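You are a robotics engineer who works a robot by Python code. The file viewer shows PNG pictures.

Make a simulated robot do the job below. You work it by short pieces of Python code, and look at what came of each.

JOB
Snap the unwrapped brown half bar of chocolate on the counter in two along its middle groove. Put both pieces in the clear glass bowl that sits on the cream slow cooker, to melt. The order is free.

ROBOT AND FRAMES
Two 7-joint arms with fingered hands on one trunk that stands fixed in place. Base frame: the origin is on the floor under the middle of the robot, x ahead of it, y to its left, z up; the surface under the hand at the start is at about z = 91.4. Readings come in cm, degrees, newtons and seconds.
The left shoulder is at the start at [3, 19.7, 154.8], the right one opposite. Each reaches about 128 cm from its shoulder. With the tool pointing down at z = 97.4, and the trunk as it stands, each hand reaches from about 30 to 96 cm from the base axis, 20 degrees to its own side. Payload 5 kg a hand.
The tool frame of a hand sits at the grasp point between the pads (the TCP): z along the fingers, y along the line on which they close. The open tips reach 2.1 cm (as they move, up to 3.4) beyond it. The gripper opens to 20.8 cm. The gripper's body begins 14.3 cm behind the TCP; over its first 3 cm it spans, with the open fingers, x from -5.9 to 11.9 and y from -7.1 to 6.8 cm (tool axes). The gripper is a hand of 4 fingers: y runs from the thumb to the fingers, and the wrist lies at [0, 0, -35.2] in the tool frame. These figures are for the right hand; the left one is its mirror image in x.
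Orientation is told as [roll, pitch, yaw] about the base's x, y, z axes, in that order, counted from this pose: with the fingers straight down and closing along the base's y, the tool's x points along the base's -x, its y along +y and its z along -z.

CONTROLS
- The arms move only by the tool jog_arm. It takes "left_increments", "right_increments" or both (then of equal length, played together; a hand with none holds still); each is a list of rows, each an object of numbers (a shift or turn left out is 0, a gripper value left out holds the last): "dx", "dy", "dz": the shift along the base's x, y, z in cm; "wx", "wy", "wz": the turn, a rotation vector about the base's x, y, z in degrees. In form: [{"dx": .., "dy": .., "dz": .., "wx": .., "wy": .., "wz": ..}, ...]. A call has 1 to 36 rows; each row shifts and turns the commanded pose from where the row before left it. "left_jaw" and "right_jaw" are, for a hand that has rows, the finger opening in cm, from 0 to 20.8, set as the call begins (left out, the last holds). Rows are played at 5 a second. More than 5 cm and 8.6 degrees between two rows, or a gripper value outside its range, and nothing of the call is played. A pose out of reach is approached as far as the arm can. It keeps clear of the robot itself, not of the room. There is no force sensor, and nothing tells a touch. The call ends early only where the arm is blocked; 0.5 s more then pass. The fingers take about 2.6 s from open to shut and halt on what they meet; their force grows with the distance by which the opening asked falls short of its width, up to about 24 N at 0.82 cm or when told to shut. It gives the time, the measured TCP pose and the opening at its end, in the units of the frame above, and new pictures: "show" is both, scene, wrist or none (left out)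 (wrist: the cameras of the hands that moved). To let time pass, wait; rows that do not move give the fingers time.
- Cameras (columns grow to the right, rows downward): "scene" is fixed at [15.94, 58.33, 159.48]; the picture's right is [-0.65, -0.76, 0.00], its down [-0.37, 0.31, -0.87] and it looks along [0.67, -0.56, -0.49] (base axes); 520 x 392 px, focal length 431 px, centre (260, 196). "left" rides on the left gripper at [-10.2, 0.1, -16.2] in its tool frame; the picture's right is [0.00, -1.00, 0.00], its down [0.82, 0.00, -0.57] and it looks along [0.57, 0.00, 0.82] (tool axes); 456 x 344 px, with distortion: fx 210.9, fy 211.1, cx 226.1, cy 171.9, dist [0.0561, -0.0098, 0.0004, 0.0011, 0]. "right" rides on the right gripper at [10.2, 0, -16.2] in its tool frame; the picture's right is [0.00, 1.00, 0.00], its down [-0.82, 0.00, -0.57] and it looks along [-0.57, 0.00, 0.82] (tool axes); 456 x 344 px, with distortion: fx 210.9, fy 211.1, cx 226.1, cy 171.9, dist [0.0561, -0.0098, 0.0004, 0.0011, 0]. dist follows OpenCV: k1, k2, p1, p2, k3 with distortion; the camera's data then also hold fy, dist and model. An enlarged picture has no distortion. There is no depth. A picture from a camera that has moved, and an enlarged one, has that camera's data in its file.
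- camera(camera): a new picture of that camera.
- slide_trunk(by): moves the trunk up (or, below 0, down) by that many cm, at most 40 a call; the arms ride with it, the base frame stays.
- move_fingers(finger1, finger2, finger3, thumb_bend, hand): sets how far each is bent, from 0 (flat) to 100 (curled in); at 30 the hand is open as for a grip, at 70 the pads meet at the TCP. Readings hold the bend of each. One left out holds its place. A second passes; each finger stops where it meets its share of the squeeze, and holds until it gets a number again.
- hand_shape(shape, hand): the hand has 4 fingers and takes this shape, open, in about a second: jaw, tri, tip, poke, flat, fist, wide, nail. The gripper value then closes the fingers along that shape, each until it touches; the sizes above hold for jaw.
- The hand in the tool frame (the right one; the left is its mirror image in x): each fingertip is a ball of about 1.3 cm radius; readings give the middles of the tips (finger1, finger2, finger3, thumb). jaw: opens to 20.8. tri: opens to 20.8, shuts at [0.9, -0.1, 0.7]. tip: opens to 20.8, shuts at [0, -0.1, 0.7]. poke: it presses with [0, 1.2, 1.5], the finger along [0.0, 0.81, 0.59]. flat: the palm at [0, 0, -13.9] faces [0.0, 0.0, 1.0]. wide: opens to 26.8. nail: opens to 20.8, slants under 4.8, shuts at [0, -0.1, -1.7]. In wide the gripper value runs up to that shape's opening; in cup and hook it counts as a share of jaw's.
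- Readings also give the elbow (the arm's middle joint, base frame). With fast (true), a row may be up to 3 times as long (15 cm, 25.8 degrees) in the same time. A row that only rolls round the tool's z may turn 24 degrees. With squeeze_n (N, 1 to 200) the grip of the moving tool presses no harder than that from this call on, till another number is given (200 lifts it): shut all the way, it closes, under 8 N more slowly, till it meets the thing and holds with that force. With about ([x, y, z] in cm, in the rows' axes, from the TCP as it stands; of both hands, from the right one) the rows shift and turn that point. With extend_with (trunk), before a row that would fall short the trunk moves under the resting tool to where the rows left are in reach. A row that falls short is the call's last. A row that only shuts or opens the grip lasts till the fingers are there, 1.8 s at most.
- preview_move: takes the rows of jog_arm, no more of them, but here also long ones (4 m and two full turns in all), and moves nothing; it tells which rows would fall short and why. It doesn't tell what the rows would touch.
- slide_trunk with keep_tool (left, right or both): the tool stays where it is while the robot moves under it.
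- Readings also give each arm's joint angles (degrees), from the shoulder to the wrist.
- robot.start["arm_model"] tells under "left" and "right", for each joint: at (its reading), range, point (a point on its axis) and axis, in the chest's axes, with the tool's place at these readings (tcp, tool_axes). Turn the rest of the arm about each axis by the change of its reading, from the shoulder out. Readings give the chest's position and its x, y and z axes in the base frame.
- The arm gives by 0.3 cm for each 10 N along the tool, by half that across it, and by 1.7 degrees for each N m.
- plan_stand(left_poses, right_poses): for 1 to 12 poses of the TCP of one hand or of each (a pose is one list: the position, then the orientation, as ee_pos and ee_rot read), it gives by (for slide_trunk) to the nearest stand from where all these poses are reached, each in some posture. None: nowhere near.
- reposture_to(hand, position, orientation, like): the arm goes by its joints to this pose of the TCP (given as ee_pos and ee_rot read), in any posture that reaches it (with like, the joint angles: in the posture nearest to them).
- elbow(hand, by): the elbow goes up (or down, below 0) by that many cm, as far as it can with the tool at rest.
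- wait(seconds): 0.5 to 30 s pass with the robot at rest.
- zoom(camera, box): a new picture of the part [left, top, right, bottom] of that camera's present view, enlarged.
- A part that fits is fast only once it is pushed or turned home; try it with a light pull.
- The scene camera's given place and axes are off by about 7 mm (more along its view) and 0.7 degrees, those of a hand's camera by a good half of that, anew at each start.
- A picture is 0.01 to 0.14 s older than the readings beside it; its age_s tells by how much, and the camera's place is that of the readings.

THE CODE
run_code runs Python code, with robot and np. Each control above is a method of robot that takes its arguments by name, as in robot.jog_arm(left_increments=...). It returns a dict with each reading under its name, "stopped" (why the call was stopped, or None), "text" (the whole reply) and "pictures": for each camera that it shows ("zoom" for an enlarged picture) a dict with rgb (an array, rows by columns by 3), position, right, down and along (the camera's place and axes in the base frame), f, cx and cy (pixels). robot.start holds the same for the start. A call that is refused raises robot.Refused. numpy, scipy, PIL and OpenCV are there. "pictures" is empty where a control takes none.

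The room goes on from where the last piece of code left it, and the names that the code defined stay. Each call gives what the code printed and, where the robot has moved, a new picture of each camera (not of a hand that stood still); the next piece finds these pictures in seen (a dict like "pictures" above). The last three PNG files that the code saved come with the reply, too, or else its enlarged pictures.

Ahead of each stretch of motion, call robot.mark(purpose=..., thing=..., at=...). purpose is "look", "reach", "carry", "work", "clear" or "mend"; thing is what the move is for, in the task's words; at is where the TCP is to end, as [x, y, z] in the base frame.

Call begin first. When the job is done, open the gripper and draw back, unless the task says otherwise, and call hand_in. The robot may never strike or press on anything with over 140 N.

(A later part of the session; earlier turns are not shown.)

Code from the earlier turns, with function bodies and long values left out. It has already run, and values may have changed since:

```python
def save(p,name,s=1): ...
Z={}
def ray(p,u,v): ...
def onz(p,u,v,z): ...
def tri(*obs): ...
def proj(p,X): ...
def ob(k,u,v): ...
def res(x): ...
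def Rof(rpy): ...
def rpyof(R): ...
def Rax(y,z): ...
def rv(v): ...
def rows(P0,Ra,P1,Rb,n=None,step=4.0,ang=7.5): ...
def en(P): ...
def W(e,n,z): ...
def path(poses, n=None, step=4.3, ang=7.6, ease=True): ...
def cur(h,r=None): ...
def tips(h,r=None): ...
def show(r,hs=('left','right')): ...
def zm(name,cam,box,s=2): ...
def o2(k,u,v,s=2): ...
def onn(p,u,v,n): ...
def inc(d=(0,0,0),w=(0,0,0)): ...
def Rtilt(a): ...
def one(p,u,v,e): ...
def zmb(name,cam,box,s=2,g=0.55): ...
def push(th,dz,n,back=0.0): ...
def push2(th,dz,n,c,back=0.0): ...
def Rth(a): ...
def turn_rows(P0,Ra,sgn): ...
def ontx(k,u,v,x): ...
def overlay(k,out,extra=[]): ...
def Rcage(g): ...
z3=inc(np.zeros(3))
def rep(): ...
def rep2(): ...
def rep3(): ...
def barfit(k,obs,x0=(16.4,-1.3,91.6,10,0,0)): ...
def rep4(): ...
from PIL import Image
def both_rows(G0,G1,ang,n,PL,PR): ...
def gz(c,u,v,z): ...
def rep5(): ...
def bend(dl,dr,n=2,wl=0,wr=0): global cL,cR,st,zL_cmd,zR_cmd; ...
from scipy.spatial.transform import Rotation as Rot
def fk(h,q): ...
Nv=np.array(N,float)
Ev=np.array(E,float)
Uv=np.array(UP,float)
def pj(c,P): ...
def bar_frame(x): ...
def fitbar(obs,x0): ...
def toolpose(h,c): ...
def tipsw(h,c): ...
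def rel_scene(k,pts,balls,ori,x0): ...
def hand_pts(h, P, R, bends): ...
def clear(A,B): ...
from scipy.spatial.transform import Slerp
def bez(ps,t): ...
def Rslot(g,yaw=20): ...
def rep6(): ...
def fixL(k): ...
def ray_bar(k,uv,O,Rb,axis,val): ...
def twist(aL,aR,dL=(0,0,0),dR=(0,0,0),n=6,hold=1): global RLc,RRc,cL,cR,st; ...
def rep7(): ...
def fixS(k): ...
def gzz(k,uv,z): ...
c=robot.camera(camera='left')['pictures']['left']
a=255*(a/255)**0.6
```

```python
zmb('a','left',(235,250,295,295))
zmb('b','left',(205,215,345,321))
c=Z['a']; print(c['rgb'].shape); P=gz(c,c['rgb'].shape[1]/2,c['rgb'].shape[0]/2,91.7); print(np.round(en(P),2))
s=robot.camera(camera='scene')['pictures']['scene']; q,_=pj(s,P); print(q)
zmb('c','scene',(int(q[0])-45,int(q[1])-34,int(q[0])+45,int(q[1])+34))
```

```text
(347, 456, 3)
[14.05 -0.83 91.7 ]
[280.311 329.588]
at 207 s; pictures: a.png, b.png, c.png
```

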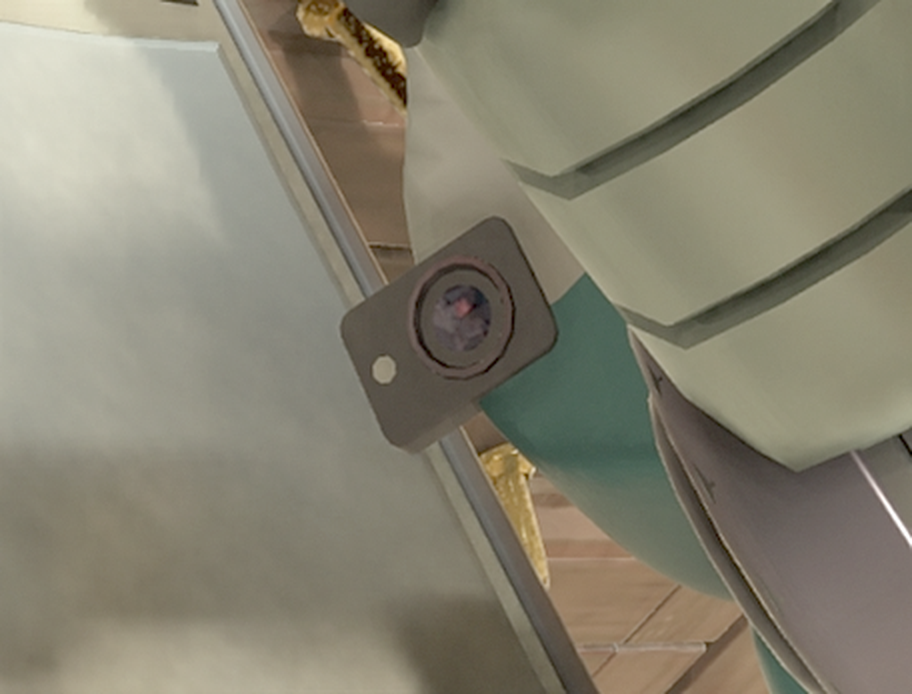

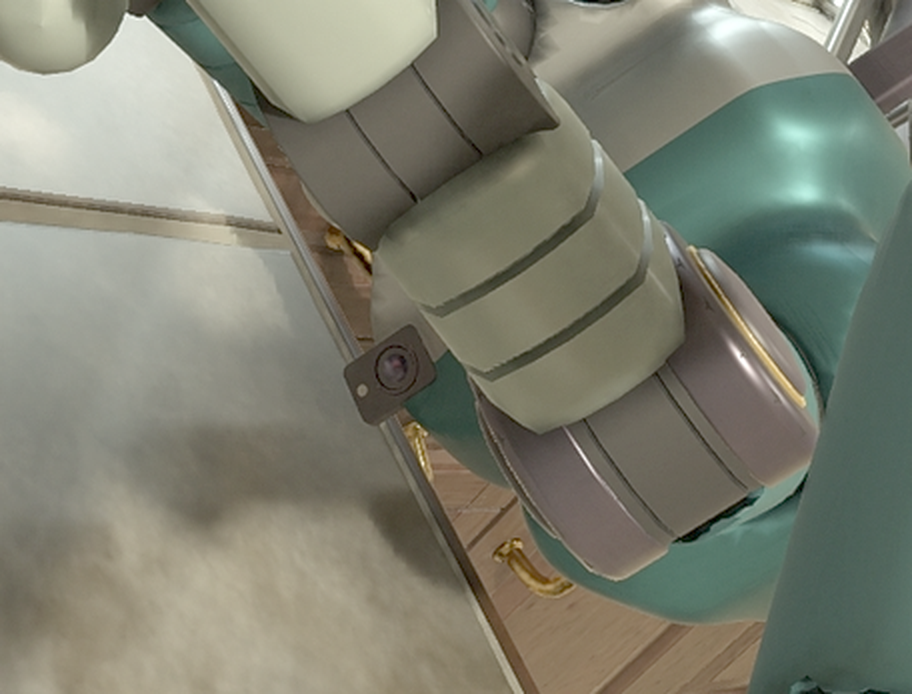

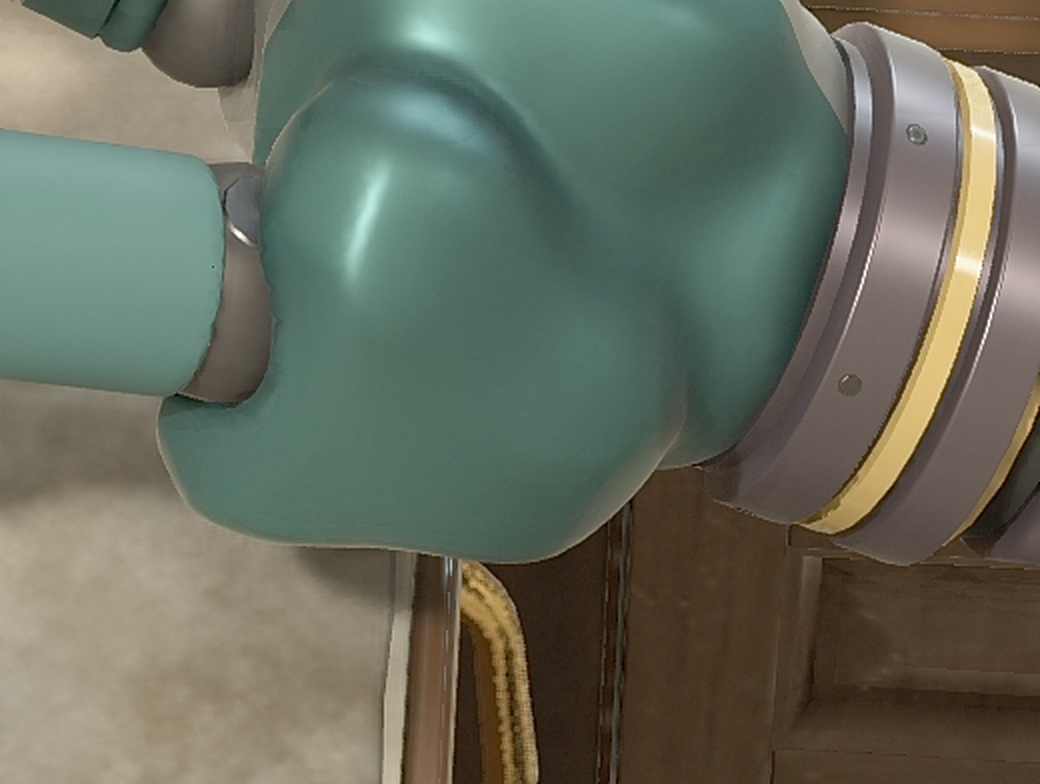

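```python
s0=np.asarray(robot.start['pictures']['scene']['rgb']).astype(float); s1=np.asarray(s['rgb']).astype(float)
import cv2
g=(s1.mean()/s0.mean())
D=np.abs(cv2.GaussianBlur(s1,(3,3),0)/g-cv2.GaussianBlur(s0,(3,3),0)).max(2)
Image.fromarray(np.clip(D*5,0,255).astype('uint8')).resize((1560,1176),Image.NEAREST).save('a.png')
zmb('b','scene',(0,240,200,392))
zmb('c','left',(0,110,200,261))
```

```text
at 207 s; pictures: a.png, b.png, c.png
```

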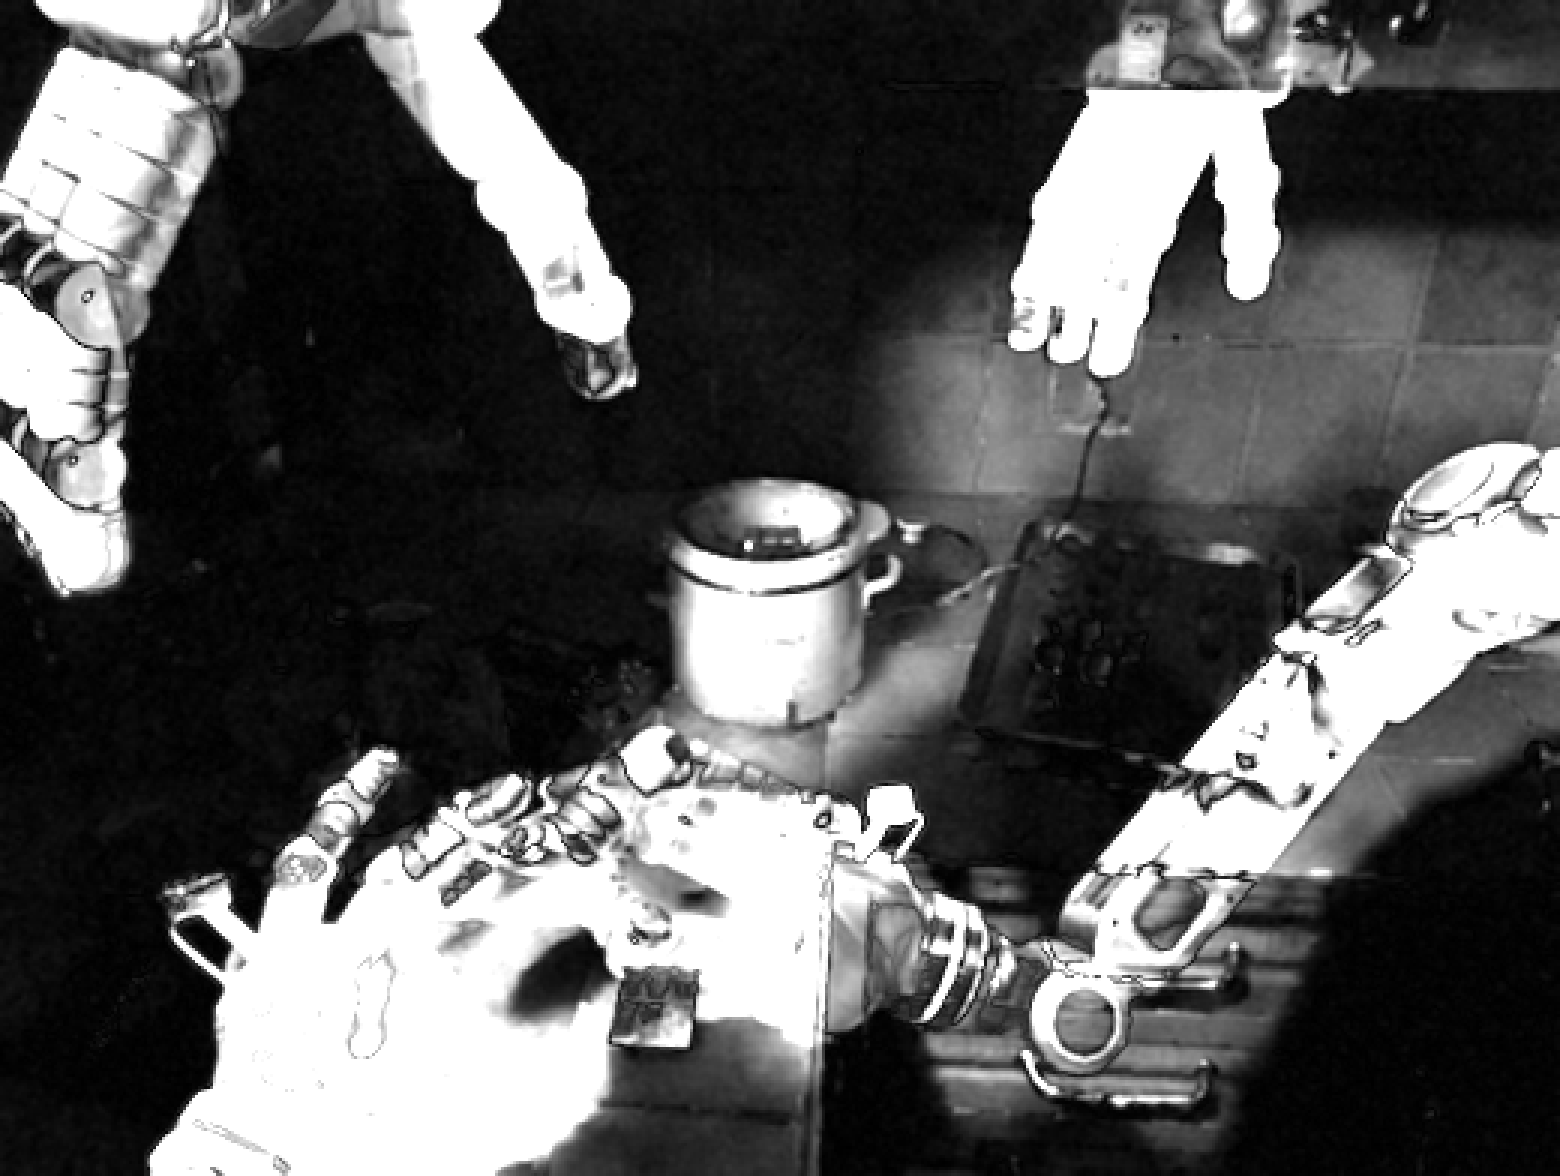

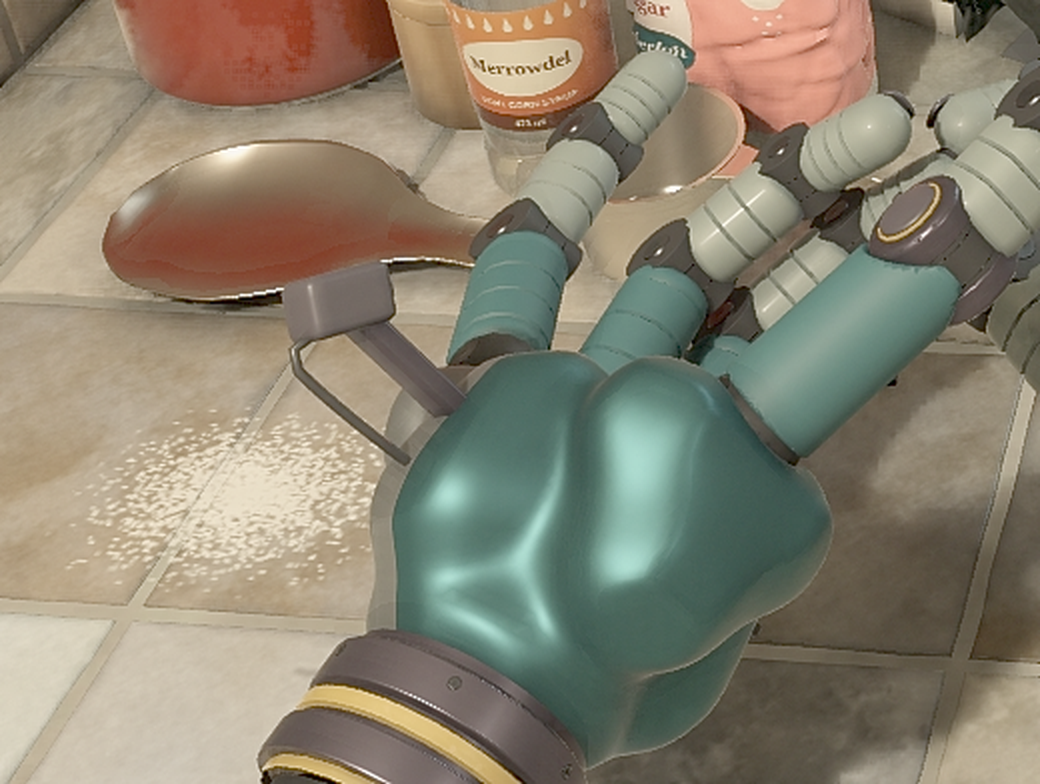

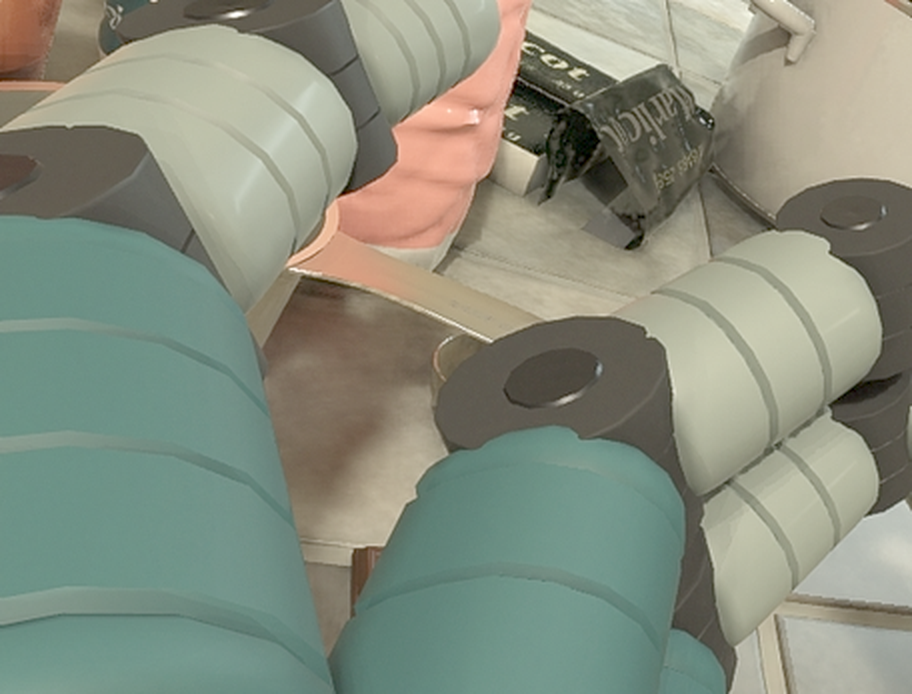

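```python
PL,RL=cur('left'); PR,RR=cur('right')
def Rdown(y):
    y=np.array(y,float); y/=np.linalg.norm(y); z=np.array([0,0,-1.]); return np.c_[np.cross(y,z),y,z]
RLg=Rdown(0.19*Ev+0.98*Nv)
sl=Slerp([0,1],Rot.from_matrix([RL,RLg])); print(np.linalg.norm(Rot.from_matrix(RLg@RL.T).as_rotvec(degrees=True)))
PLt=np.array(W(14,24,111)); PRt=np.array(W(13,-1,111)); RRt=rv(Ev*28)@RR
slR=Slerp([0,1],Rot.from_matrix([RR,RRt]))
n=20; LP=[];RP=[]
for i in range(1,n+1):
    t=i/n; u=t*t*(3-2*t)*0.6+0.4*t; ur=np.clip((u-0.08)/0.92,0,1)
    LP.append((bez([PL,PL+Nv*6+Uv*2,PLt+Uv*5+Ev*3,PLt],u),sl(ur).as_matrix()))
    u2=min(1,t*1.3); u2=u2*u2*(3-2*u2)*0.6+0.4*u2
    RP.append((bez([PR,PR-Nv*7+Uv*1,PRt],u2),slR(u2).as_matrix()))
for (P,R),(P2,R2) in list(zip(LP,RP))[::2]:
    H=hand_pts('left',P,R,[35,77,74,28]); H2=hand_pts('right',P2,R2,[79,65,75,68])
    print(np.round(en(P),1),np.round(en(P2),1),round(clear(H,H2),1),round((H[0][:,2]-H[1]).min()-91.4,1),round((H2[0][:,2]-H2[1]).min()-91.4,1))
def torows(P0,R0_,poses):
    out=[]; pp,rr=P0,R0_
    for P,R in poses:
        out.append(inc(P-pp,Rot.from_matrix(R@rr.T).as_rotvec(degrees=True))); pp,rr=P,R
    return out
Lr=torows(PL,RL,LP); Rr=torows(PR,RR,RP)
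print(max(np.linalg.norm([r['wx'],r['wy'],r['wz']]) for r in Lr))
print(robot.preview_move(left_increments=Lr,right_increments=Rr)['text'])
```

```text
100.48715101184506
[ 15.7  19.7 108.9] [ 15.8  15.2 106.3] -0.1 6.2 -2.7
[ 15.8  20.8 109.4] [ 15.8  13.7 106.6] 1.9 7.8 -0.7
[ 15.8  22.  110.2] [ 15.6  11.6 107. ] 3.6 10.0 2.0
[ 15.9  23.  111.2] [ 15.3   9.  107.7] 4.7 12.3 5.4
[ 16.   23.7 112.1] [ 14.8   6.2 108.5] 6.4 15.0 8.8
[ 15.9  24.  112.8] [ 14.2   3.4 109.4] 8.0 17.1 11.3
[ 15.7  24.1 113.1] [ 13.5   0.9 110.3] 9.3 18.3 13.4
[ 15.3  24.1 112.9] [ 13.1  -0.8 110.9] 9.8 18.3 14.4
[ 14.8  24.  112.2] [ 13.  -1. 111.] 9.4 17.9 14.5
[ 14.2  24.  111.3] [ 13.  -1. 111.] 9.2 17.4 14.5
7.083251894693673
every row is in reach
left fingertips at the last pose, as now bent (base frame): [[88.6, 37.7, 109.8], [79.5, 30.6, 111.3], [76.8, 33.2, 110.6], [72.6, 20.2, 110.6]]
right fingertips at the last pose, as now bent (base frame): [[61.8, 13.2, 114.8], [65.6, 11.5, 111.1], [63.0, 12.4, 107.4], [62.2, 14.7, 110.9]]
at 207 s; pictures: scene
```

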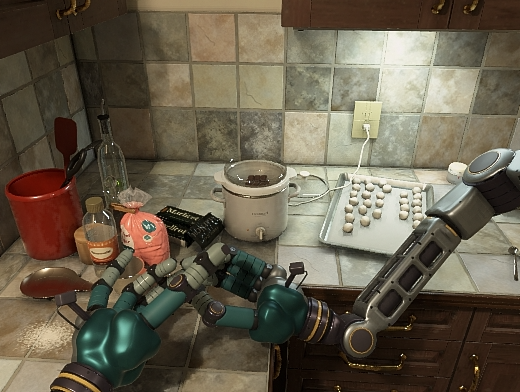

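```python
robot.mark(purpose='mend',thing='both pieces of chocolate',at=[float(v) for v in PLt])
st=robot.jog_arm(left_increments=Lr,right_increments=Rr)
show(st)
zmb('a','scene',(120,230,300,366))
```

```text
t 212.1 stopped None
left [79.73, 31.12, 110.59] [ 14.14   23.848 110.59 ] [-0.1, 0.1, -33.6] w 22.34 bend [35.0, 77.0, 74.0, 30.0] 
  tips [[-3.74, 10.39, 0.81], [0.02, -0.58, -0.5], [3.74, 0.13, 0.09], [-0.05, -13.08, 0.09]] 
  q [9.8, 47.6, 4.7, 77.3, -28.5, 56.2, 65.9] elbow [40.75, 35.51, 167.88]
right [63.22, 12.83, 111.04] [ 13.096  -0.77  111.04 ] [31.9, 83.4, -103.5] w 2.7 bend [79.0, 65.0, 74.0, 68.0] 
  tips [[3.73, -1.13, -1.11], [-0.06, 2.68, 0.87], [-3.69, 0.06, 0.1], [0.03, -2.08, 0.62]] 
  q [41.4, 78.7, 32.5, 132.5, -46.2, -56.8, 26.7] elbow [40.56, -49.55, 137.91]
at 212 s; pictures: scene, right, left, a.png
```

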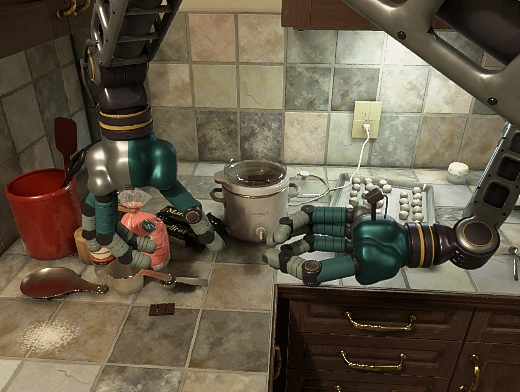

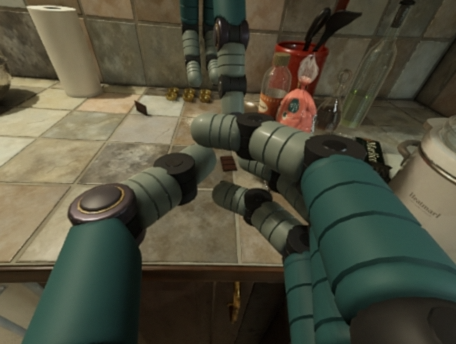

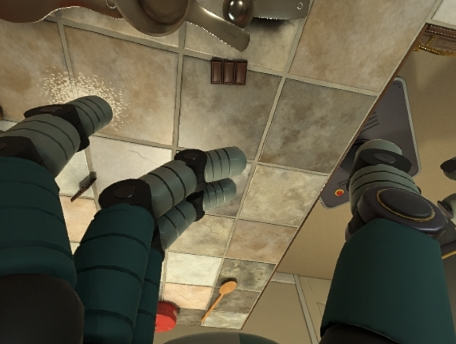

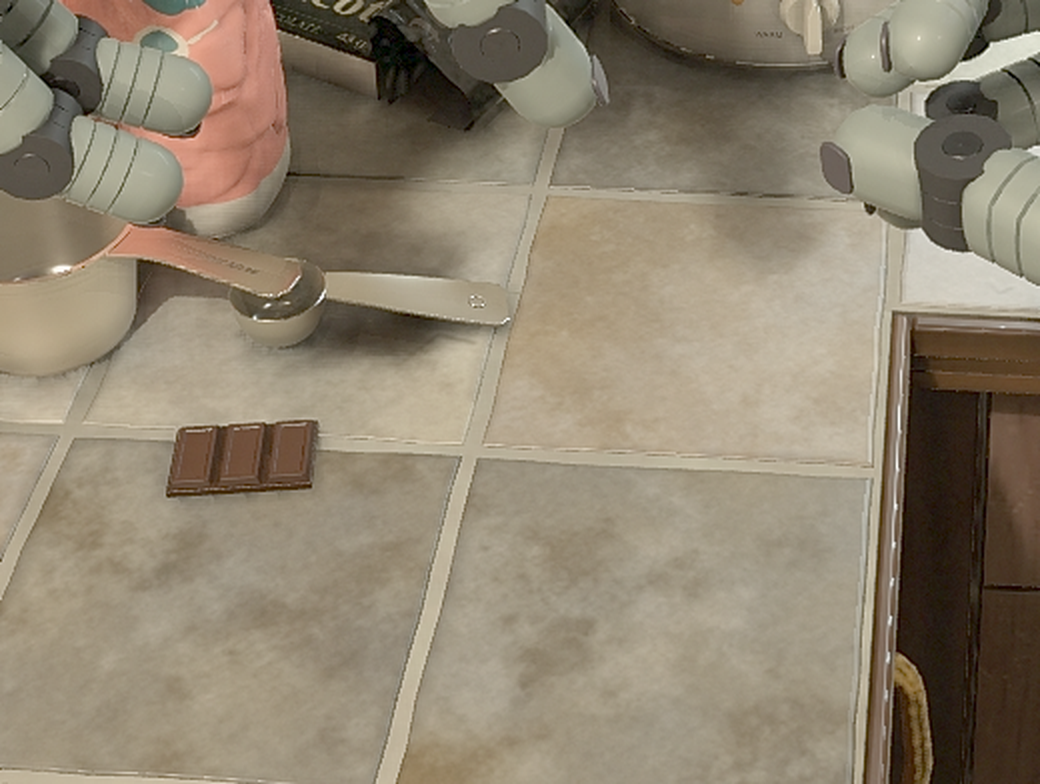

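```python
zmb('a','right',(105,80,175,133))
zmb('b','left',(45,155,125,215))
c=robot.camera(camera='left')['pictures']['left']
a=np.asarray(c['rgb']).astype(float); a=255*(a/255)**0.7
Image.fromarray(a.astype('uint8')).resize((a.shape[1]*3,a.shape[0]*3),Image.LANCZOS).save('c.png')
```

```text
at 212 s; pictures: a.png, b.png, c.png
```

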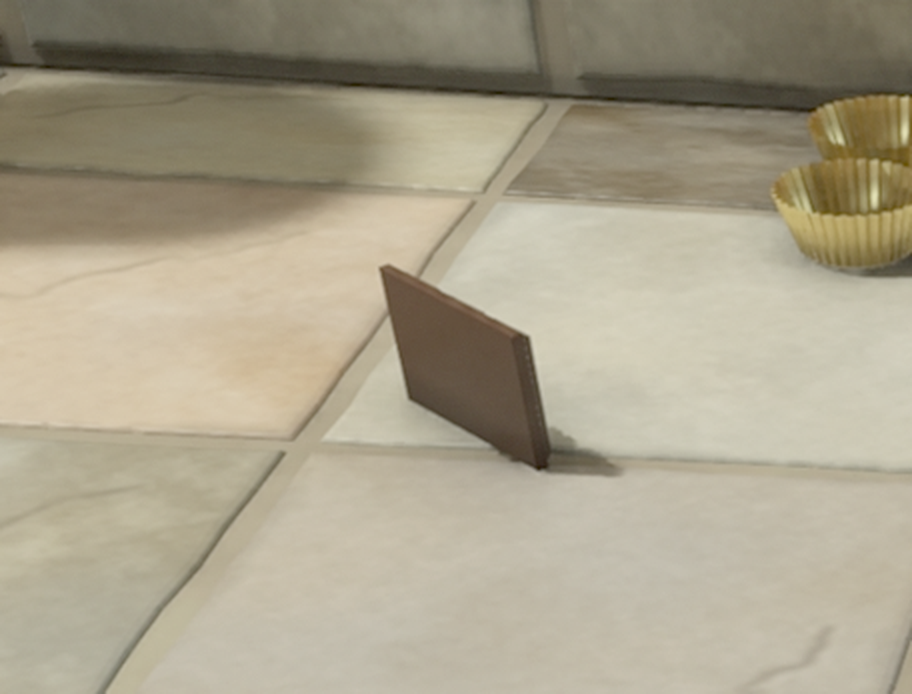

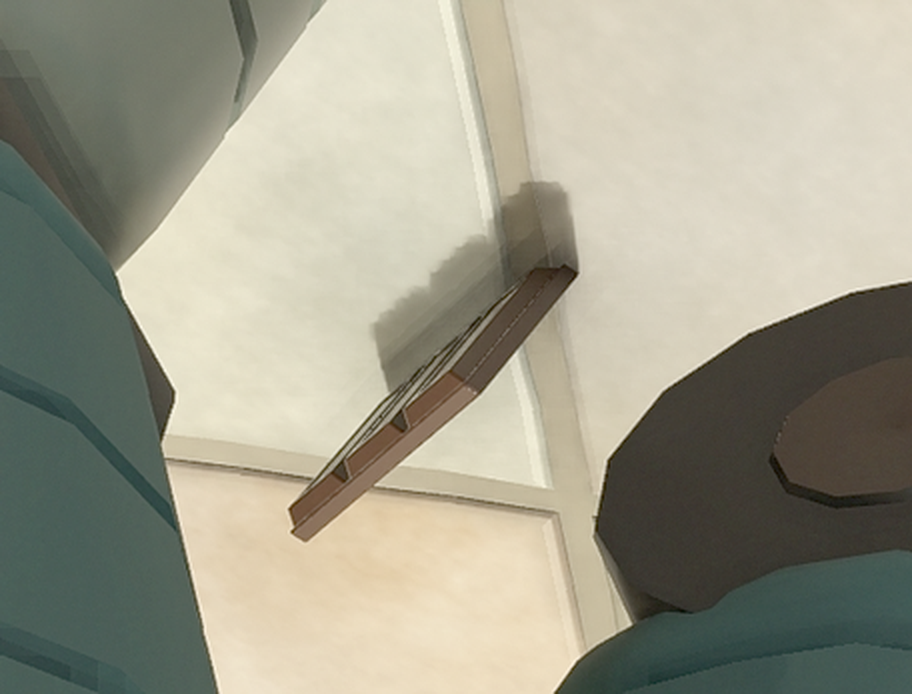

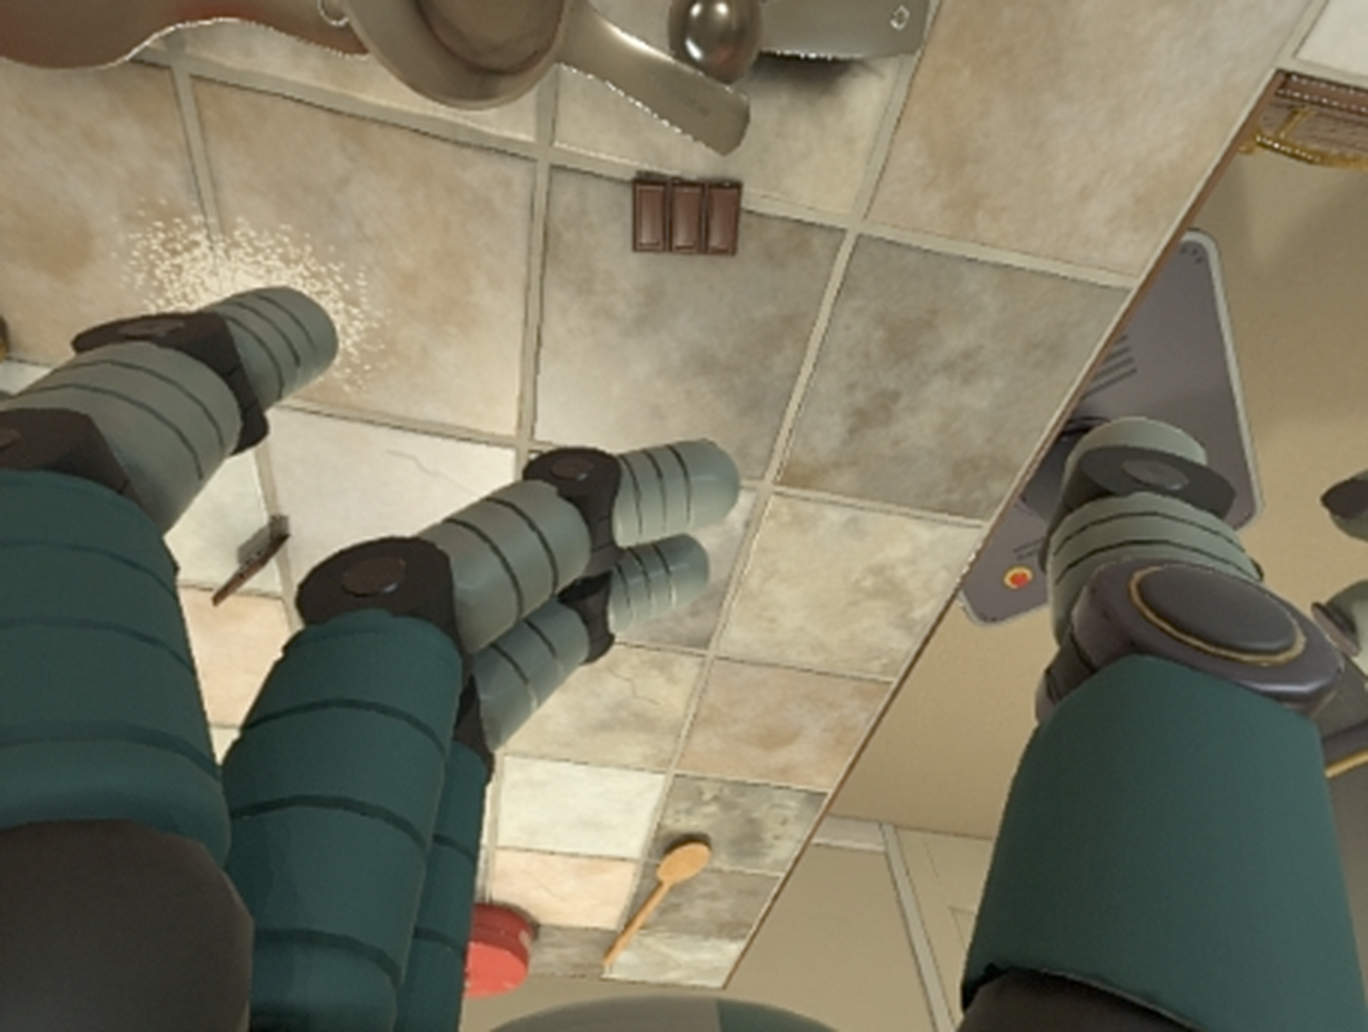

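```python
kb=fixL('b')
def tri2(obs):
    A=np.zeros((3,3)); b=np.zeros(3)
    for k,(u,v) in obs:
        c=Z[k]; d=np.array(c['along'])+np.array(c['right'])*(u/2-c['cx'])/c['f']+np.array(c['down'])*(v/2-c['cy'])/c['f']; d/=np.linalg.norm(d)
        M=np.eye(3)-np.outer(d,d); A+=M; b+=M@np.array(c['position'])
    return np.linalg.solve(A,b)
for o in ([('a',(541,469)),(kb,(578,274))],[('a',(512,339)),(kb,(477,394))],[('a',(380,267)),(kb,(304,541))]):
    P=tri2(o); print(P.round(2),np.round(en(P),2))
for k,uv,z in (('a',(541,469),91.35),('a',(409,397),91.35),(kb,(578,274),91.35),(kb,(477,394),94.75),(kb,(304,541),94.75)):
    P=gzz(k,uv,z); print(k,P.round(2),np.round(en(P),2))
zmb('a','left',(185,25,275,93))
zmb('b','scene',(205,145,310,224))
zmb('c','right',(0,0,230,174))
```

```text
[80.25 62.97 91.06] [36.09 46.93 91.06]
[80.25 63.2  94.26] [36.25 47.1  94.26]
[79.82 68.64 94.32] [40.37 50.67 94.32]
a [80.03 62.86 91.35] [36.17 46.69 91.35]
a [79.54 68.33 91.35] [40.35 50.25 91.35]
bx [80.46 62.36 91.35] [35.52 46.64 91.35]
bx [80.5  62.35 94.75] [35.48 46.66 94.75]
bx [80.06 67.75 94.75] [39.58 50.2  94.75]
at 212 s; pictures: a.png, b.png, c.png
```

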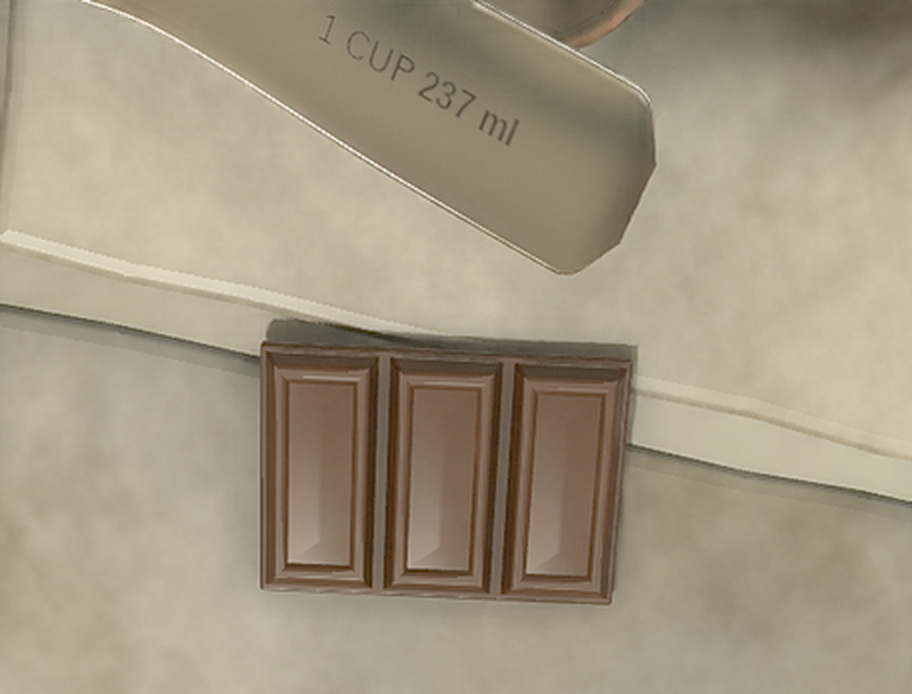

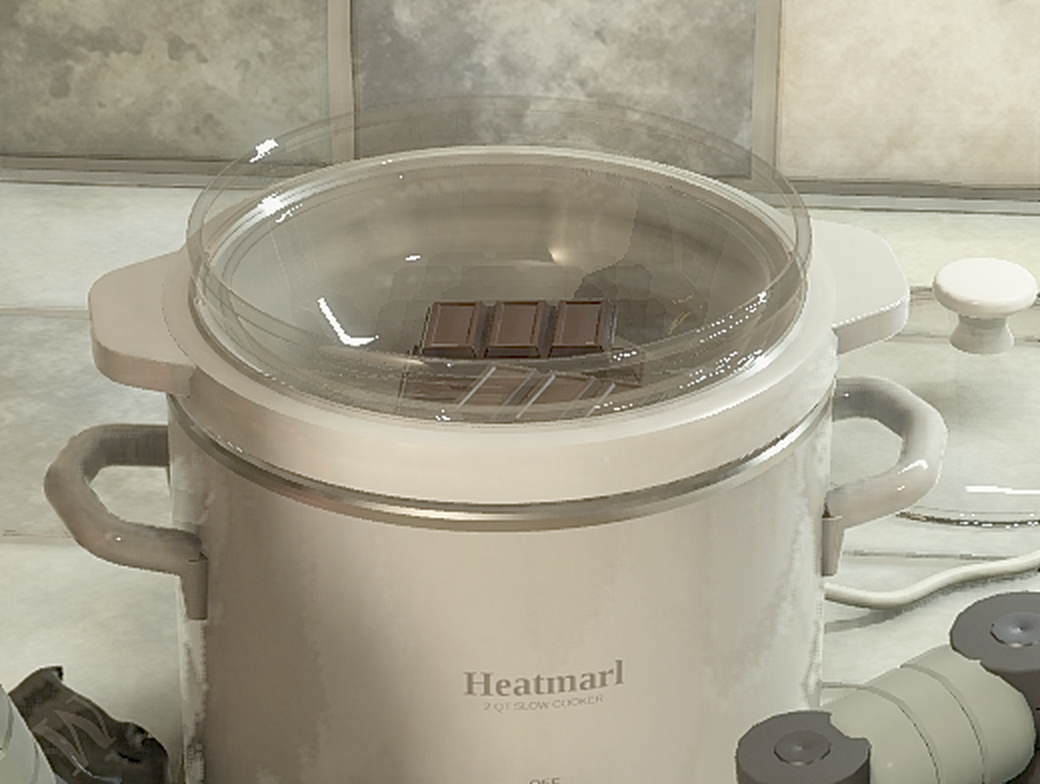

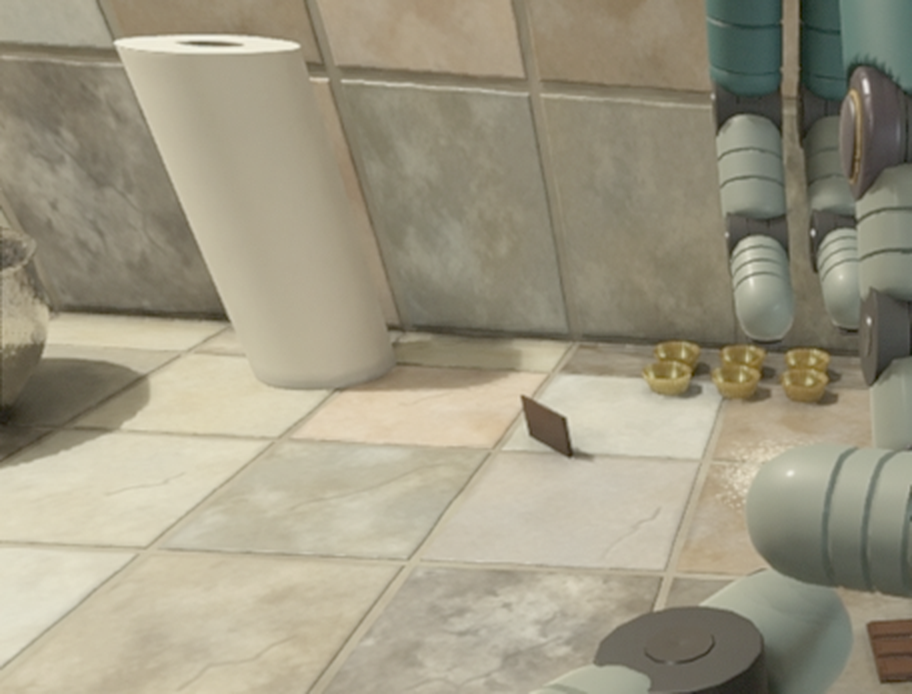

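```python
ka=fixL('a')
C=np.array([gzz(ka,uv,91.68) for uv in ((262,345),(633,364),(611,603),(261,589))]); print(C.round(2))
print('sides',np.linalg.norm(C-np.roll(C,-1,0),axis=1).round(2))
C1=C.mean(0); ax=(C[0]+C[3]-C[1]-C[2]); ax/=np.linalg.norm(ax); print(C1.round(2),np.round(en(C1),2),ax.round(3),np.degrees(np.arctan2(ax[1],ax[0])))
print('handle',[np.round(en(gzz(ka,(565,273),z)),1) for z in (95,97,99)])
# bowl rim from the scene zoom
rim=[(188,250),(230,350),(300,395),(500,420),(700,385),(780,325),(810,245),(780,165),(700,122),(500,93),(320,122),(230,170)]
for z in (108.5,109.5,110.5):
    Pp=np.array([gzz('b',uv,z) for uv in rim]); A=np.c_[2*Pp[:,:2],np.ones(len(Pp))]; sol=np.linalg.lstsq(A,(Pp[:,:2]**2).sum(1),rcond=None)[0]
    print(z,sol[:2].round(1),np.sqrt(sol[2]+sol[:2]@sol[:2]).round(2))
zmb('d','left',(90,0,270,136))
zmb('e','right',(340,90,456,250))
```

```text
[[85.43 29.74 91.68]
 [82.24 25.35 91.68]
 [79.54 27.31 91.68]
 [82.7  31.72 91.68]]
sides [5.43 3.33 5.43 3.37]
[82.48 28.53 91.68] [10.37 23.93 91.68] [0.585 0.811 0.   ] 54.18869311914648
handle [array([ 7.1, 23. , 95. ]), array([ 6.9, 23.2, 97. ]), array([ 6.7, 23.3, 99. ])]
108.5 [97.8 -9.2] 9.59
109.5 [96.2 -7.9] 9.4
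110.5 [94.5 -6.5] 9.22
at 212 s; pictures: d.png, e.png
```

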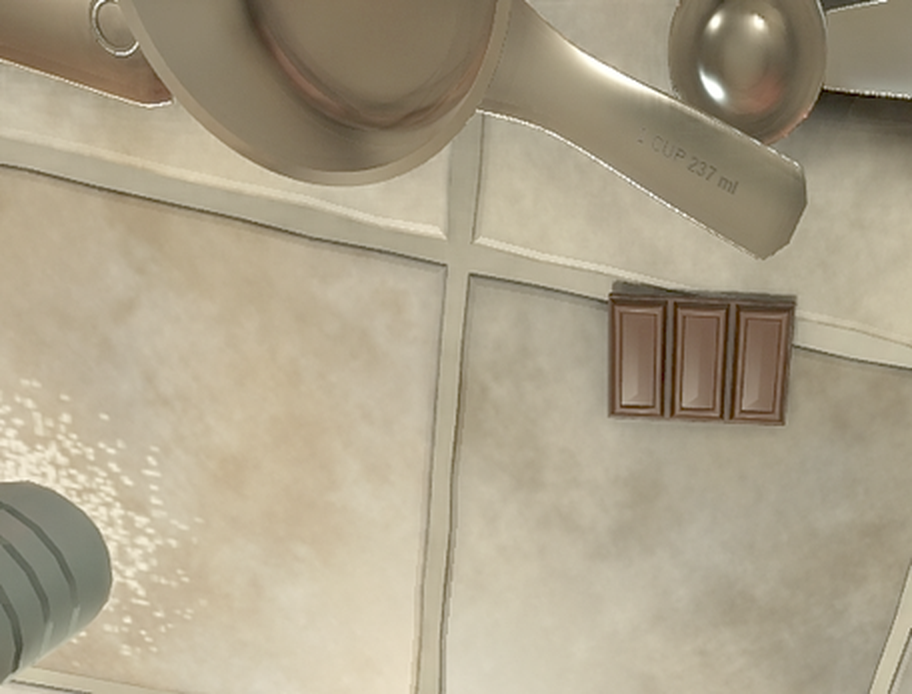

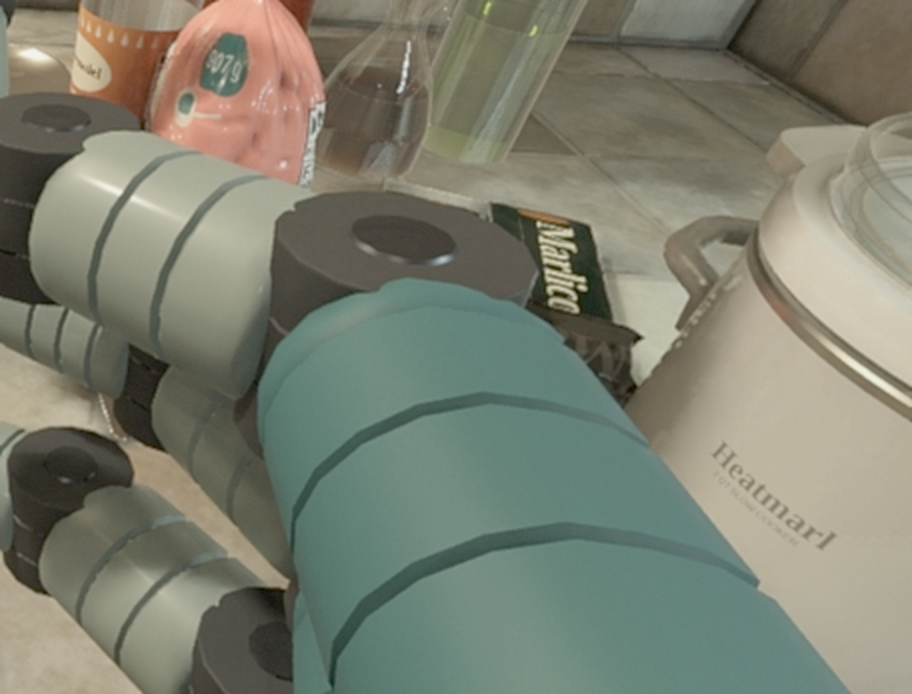

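```python
kd=fixL('d')
for z in (96,97.5):
    Pp=np.array([gzz(kd,uv,z) for uv in ((130,20),(175,105),(250,165),(340,186),(420,165),(480,110),(510,20))]); A=np.c_[2*Pp[:,:2],np.ones(len(Pp))]; sol=np.linalg.lstsq(A,(Pp[:,:2]**2).sum(1),rcond=None)[0]
    cupc=sol[:2]; cupr=np.sqrt(sol[2]+sol[:2]@sol[:2]); print(z,cupc.round(1),cupr.round(2))
Rg=Rdown(ax); Pg=C1+Rg[:,1]*0.22+Rg[:,0]*0.4; Pg[2]=91.4; print(Pg.round(2),rpyof(Rg))
q=(np.r_[cupc,97]-Pg)@Rg; print('cup in tool frame',q.round(2),'gap to finger1 plane',round(-q[0]-cupr-3.7-1.6,2))
print('handle tip in tool frame',((gzz(ka,(565,273),97)-Pg)@Rg).round(2))
print('rest handle in tool frame',((gzz(kd,(170,103),92.5)-Pg)@Rg).round(2))
```

```text
96 [94.9 30.8] 4.48
97.5 [94.5 30.5] 4.26
[82.28 28.94 91.4 ] [  0.      0.    -35.811]
cup in tool frame [-9.02  8.44 -5.6 ] gap to finger1 plane -0.54
handle tip in tool frame [-3.73 -1.49 -5.6 ]
rest handle in tool frame [-6.15 13.79 -1.1 ]
at 212 s; pictures: none, as the robot has not moved
```

```python
Rg=rv(Uv*5)@Rdown(ax); Pg=C1+Rg[:,1]*0.22+Rg[:,0]*0.25; Pg[2]=91.4
robot.mark(purpose='reach',thing='first piece of chocolate',at=[float(v) for v in Pg])
st=robot.hand_shape(shape='nail',hand='left')
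PL,RL=cur('left'); Pa=Pg+Uv*3.2
sl=Slerp([0,1],Rot.from_matrix([RL,Rg])); n=13; LP=[]
for i in range(1,n+1):
    t=i/n; u=t*t*(3-2*t)
    LP.append((bez([PL,Pa+Uv*11+Rg[:,0]*1.0,Pa],u),sl(u).as_matrix()))
st=robot.jog_arm(left_increments=torows(PL,RL,LP),left_jaw=5.0,squeeze_n=10)
show(st)
zmb('a','left',(165,110,295,208))
zmb('b','scene',(115,255,215,330))
```

```text
t 216.2 stopped None
left [82.36, 28.76, 94.75] [10.61  24.008 94.75 ] [-0.1, 0.2, -30.9] w 5.13 bend [3.0, 65.0, 0.0, 49.0] 
  tips [[-3.74, 15.75, -1.39], [0.01, 3.76, -1.39], [3.75, 16.14, -1.72], [-0.01, -4.17, -1.35]] 
  q [10.3, 62.4, 2.2, 69.9, -29.7, 48.4, 69.8] elbow [46.81, 33.26, 156.83]
right [63.21, 12.8, 111.05] [ 13.082  -0.798 111.05 ] [31.8, 83.3, -103.6] w 2.7 bend [79.0, 65.0, 74.0, 68.0] 
  tips [[3.73, -1.13, -1.11], [-0.06, 2.68, 0.87], [-3.69, 0.06, 0.1], [0.03, -2.08, 0.62]] 
  q [41.4, 78.7, 32.4, 132.5, -46.3, -56.9, 26.6] elbow [40.56, -49.55, 137.91]
at 216 s; pictures: scene, left, a.png, b.png
```

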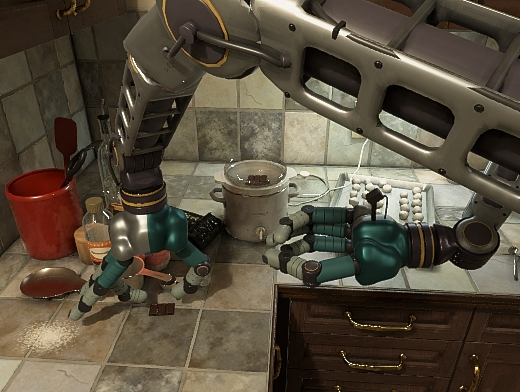

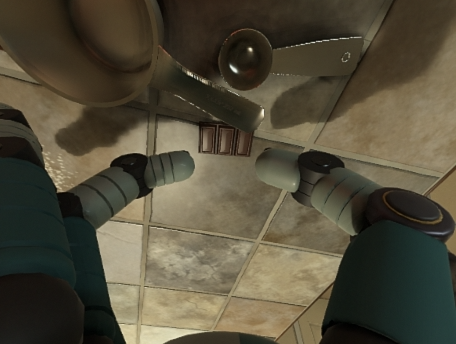

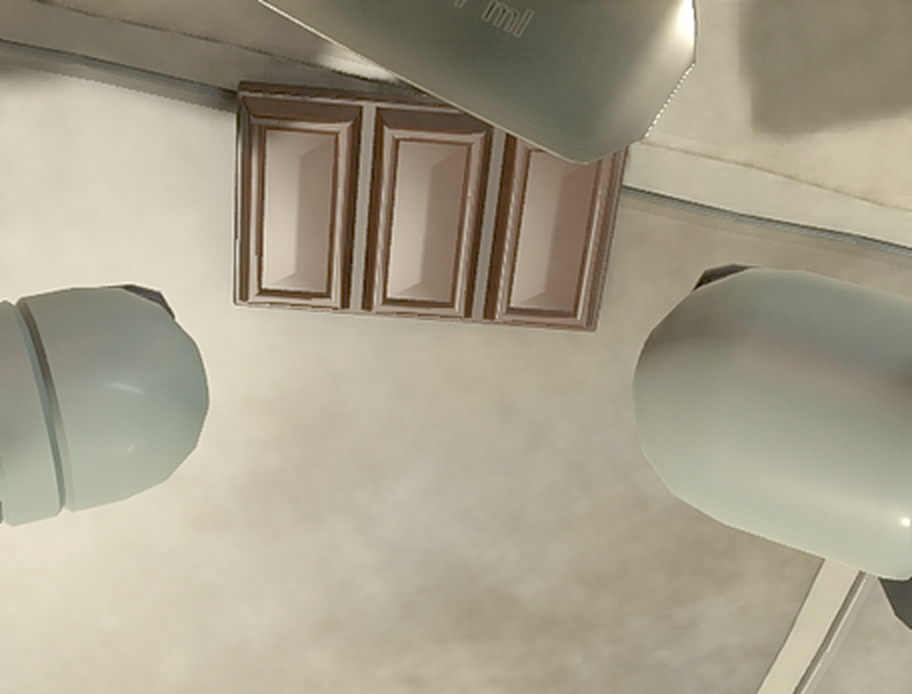

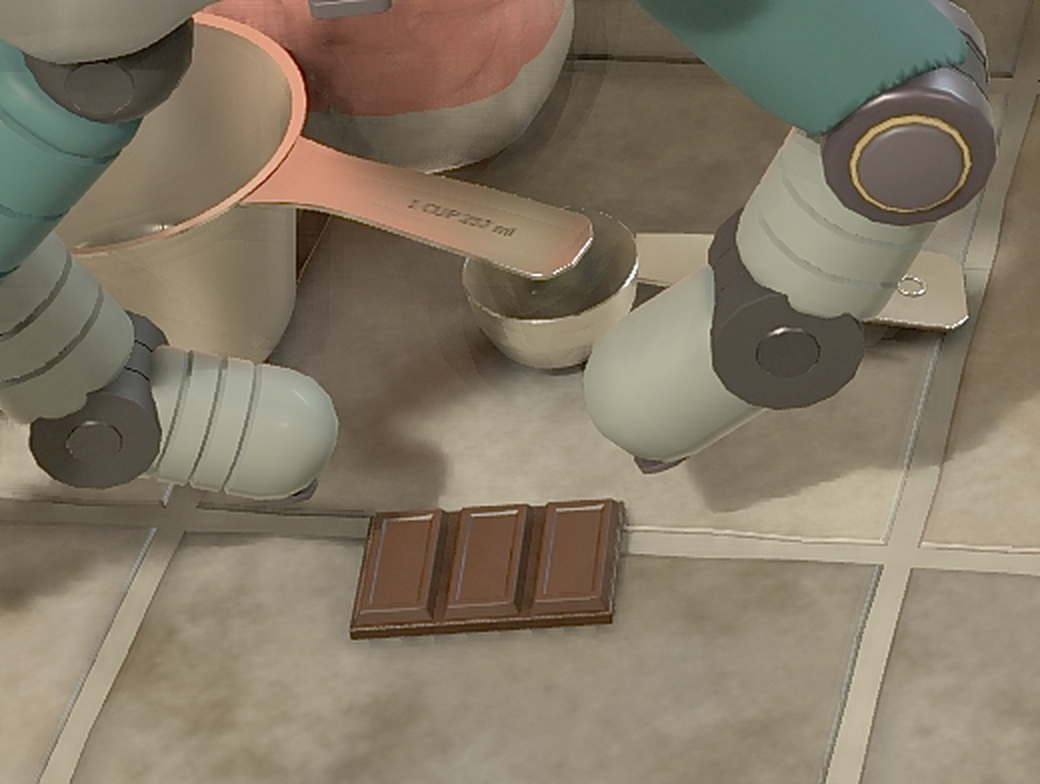

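```python
ka=fixL('a'); PL,RL=toolpose('left',Z['a'])
cs=np.array([(gzz(ka,uv,91.68)-PL)@RL for uv in ((238,95),(233,304),(596,331))]); print(cs.round(2))
mid=(cs[0]+cs[2])/2; print('piece mid in tool',mid.round(2))
nl=np.array([(gzz(ka,uv,PL[2]-0.2)-PL)@RL for uv in ((168,305),(695,283))]); print('nails',nl.round(2),nl.mean(0).round(2))
dy=mid[1]-nl[:,1].mean(); dx=mid[0]+0.2
print(dx,dy,PL[2])
```

```text
[[-2.07  2.41  3.14]
 [ 1.25  2.73  3.16]
 [ 1.73 -2.78  3.18]]
piece mid in tool [-0.17 -0.19  3.16]
nails [[-0.43  3.11  0.19]
 [-0.74 -3.6   0.21]] [-0.59 -0.25  0.2 ]
0.030837102426288066 0.05996925484799731 94.8430291593917
at 216 s; pictures: none, as the robot has not moved
```

```python
h=st['left_ee_pos'][2]-91.4
st=robot.jog_arm(left_increments=[inc((0,0,-h*w)) for w in (.25,.3,.22,.15,.08)])
print(st['left_ee_pos'],st['left_bend'])
st=robot.jog_arm(left_increments=[z3]*3,left_jaw=3.2,squeeze_n=10)
print(st['left_ee_pos'],st['left_grip_width'],st['left_bend'])
robot.mark(purpose='carry',thing='first piece of chocolate',at=[95.5,-8.0,108.5])
st=robot.jog_arm(left_increments=[inc((0,0,0.8))]*3+[inc(Uv*1.2+Ev*0.3),inc(Uv*1.6+Ev*0.5),inc(Uv*2+Ev*0.3)])
show(st)
zmb('a','left',(165,125,295,223))
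zmb('b','scene',(95,235,215,325))
```

```text
[82.18, 28.71, 91.39] [2.0, 65.0, 0.0, 51.0]
[82.45, 28.99, 91.68] 4.25 [12.0, 66.0, 14.0, 52.0]
t 220.9 stopped None
left [81.57, 29.52, 98.65] [11.706 23.996 98.65 ] [0.0, -0.1, -30.7] w 4.25 bend [22.0, 66.0, 25.0, 52.0] 
  tips [[-3.63, 12.89, 0.36], [-0.01, 3.54, -1.52], [3.68, 12.37, 0.62], [0.02, -3.75, -1.85]] 
  q [10.2, 58.2, 2.5, 73.3, -29.6, 49.0, 70.0] elbow [45.17, 34.03, 160.36]
right [63.24, 12.86, 111.06] [ 13.103  -0.734 111.06 ] [31.9, 83.3, -103.8] w 2.7 bend [79.0, 65.0, 74.0, 68.0] 
  tips [[3.73, -1.13, -1.11], [-0.06, 2.68, 0.87], [-3.69, 0.06, 0.1], [0.03, -2.08, 0.62]] 
  q [41.3, 78.8, 32.4, 132.3, -46.2, -56.9, 26.7] elbow [40.56, -49.55, 137.91]
at 221 s; pictures: scene, left, a.png, b.png
```

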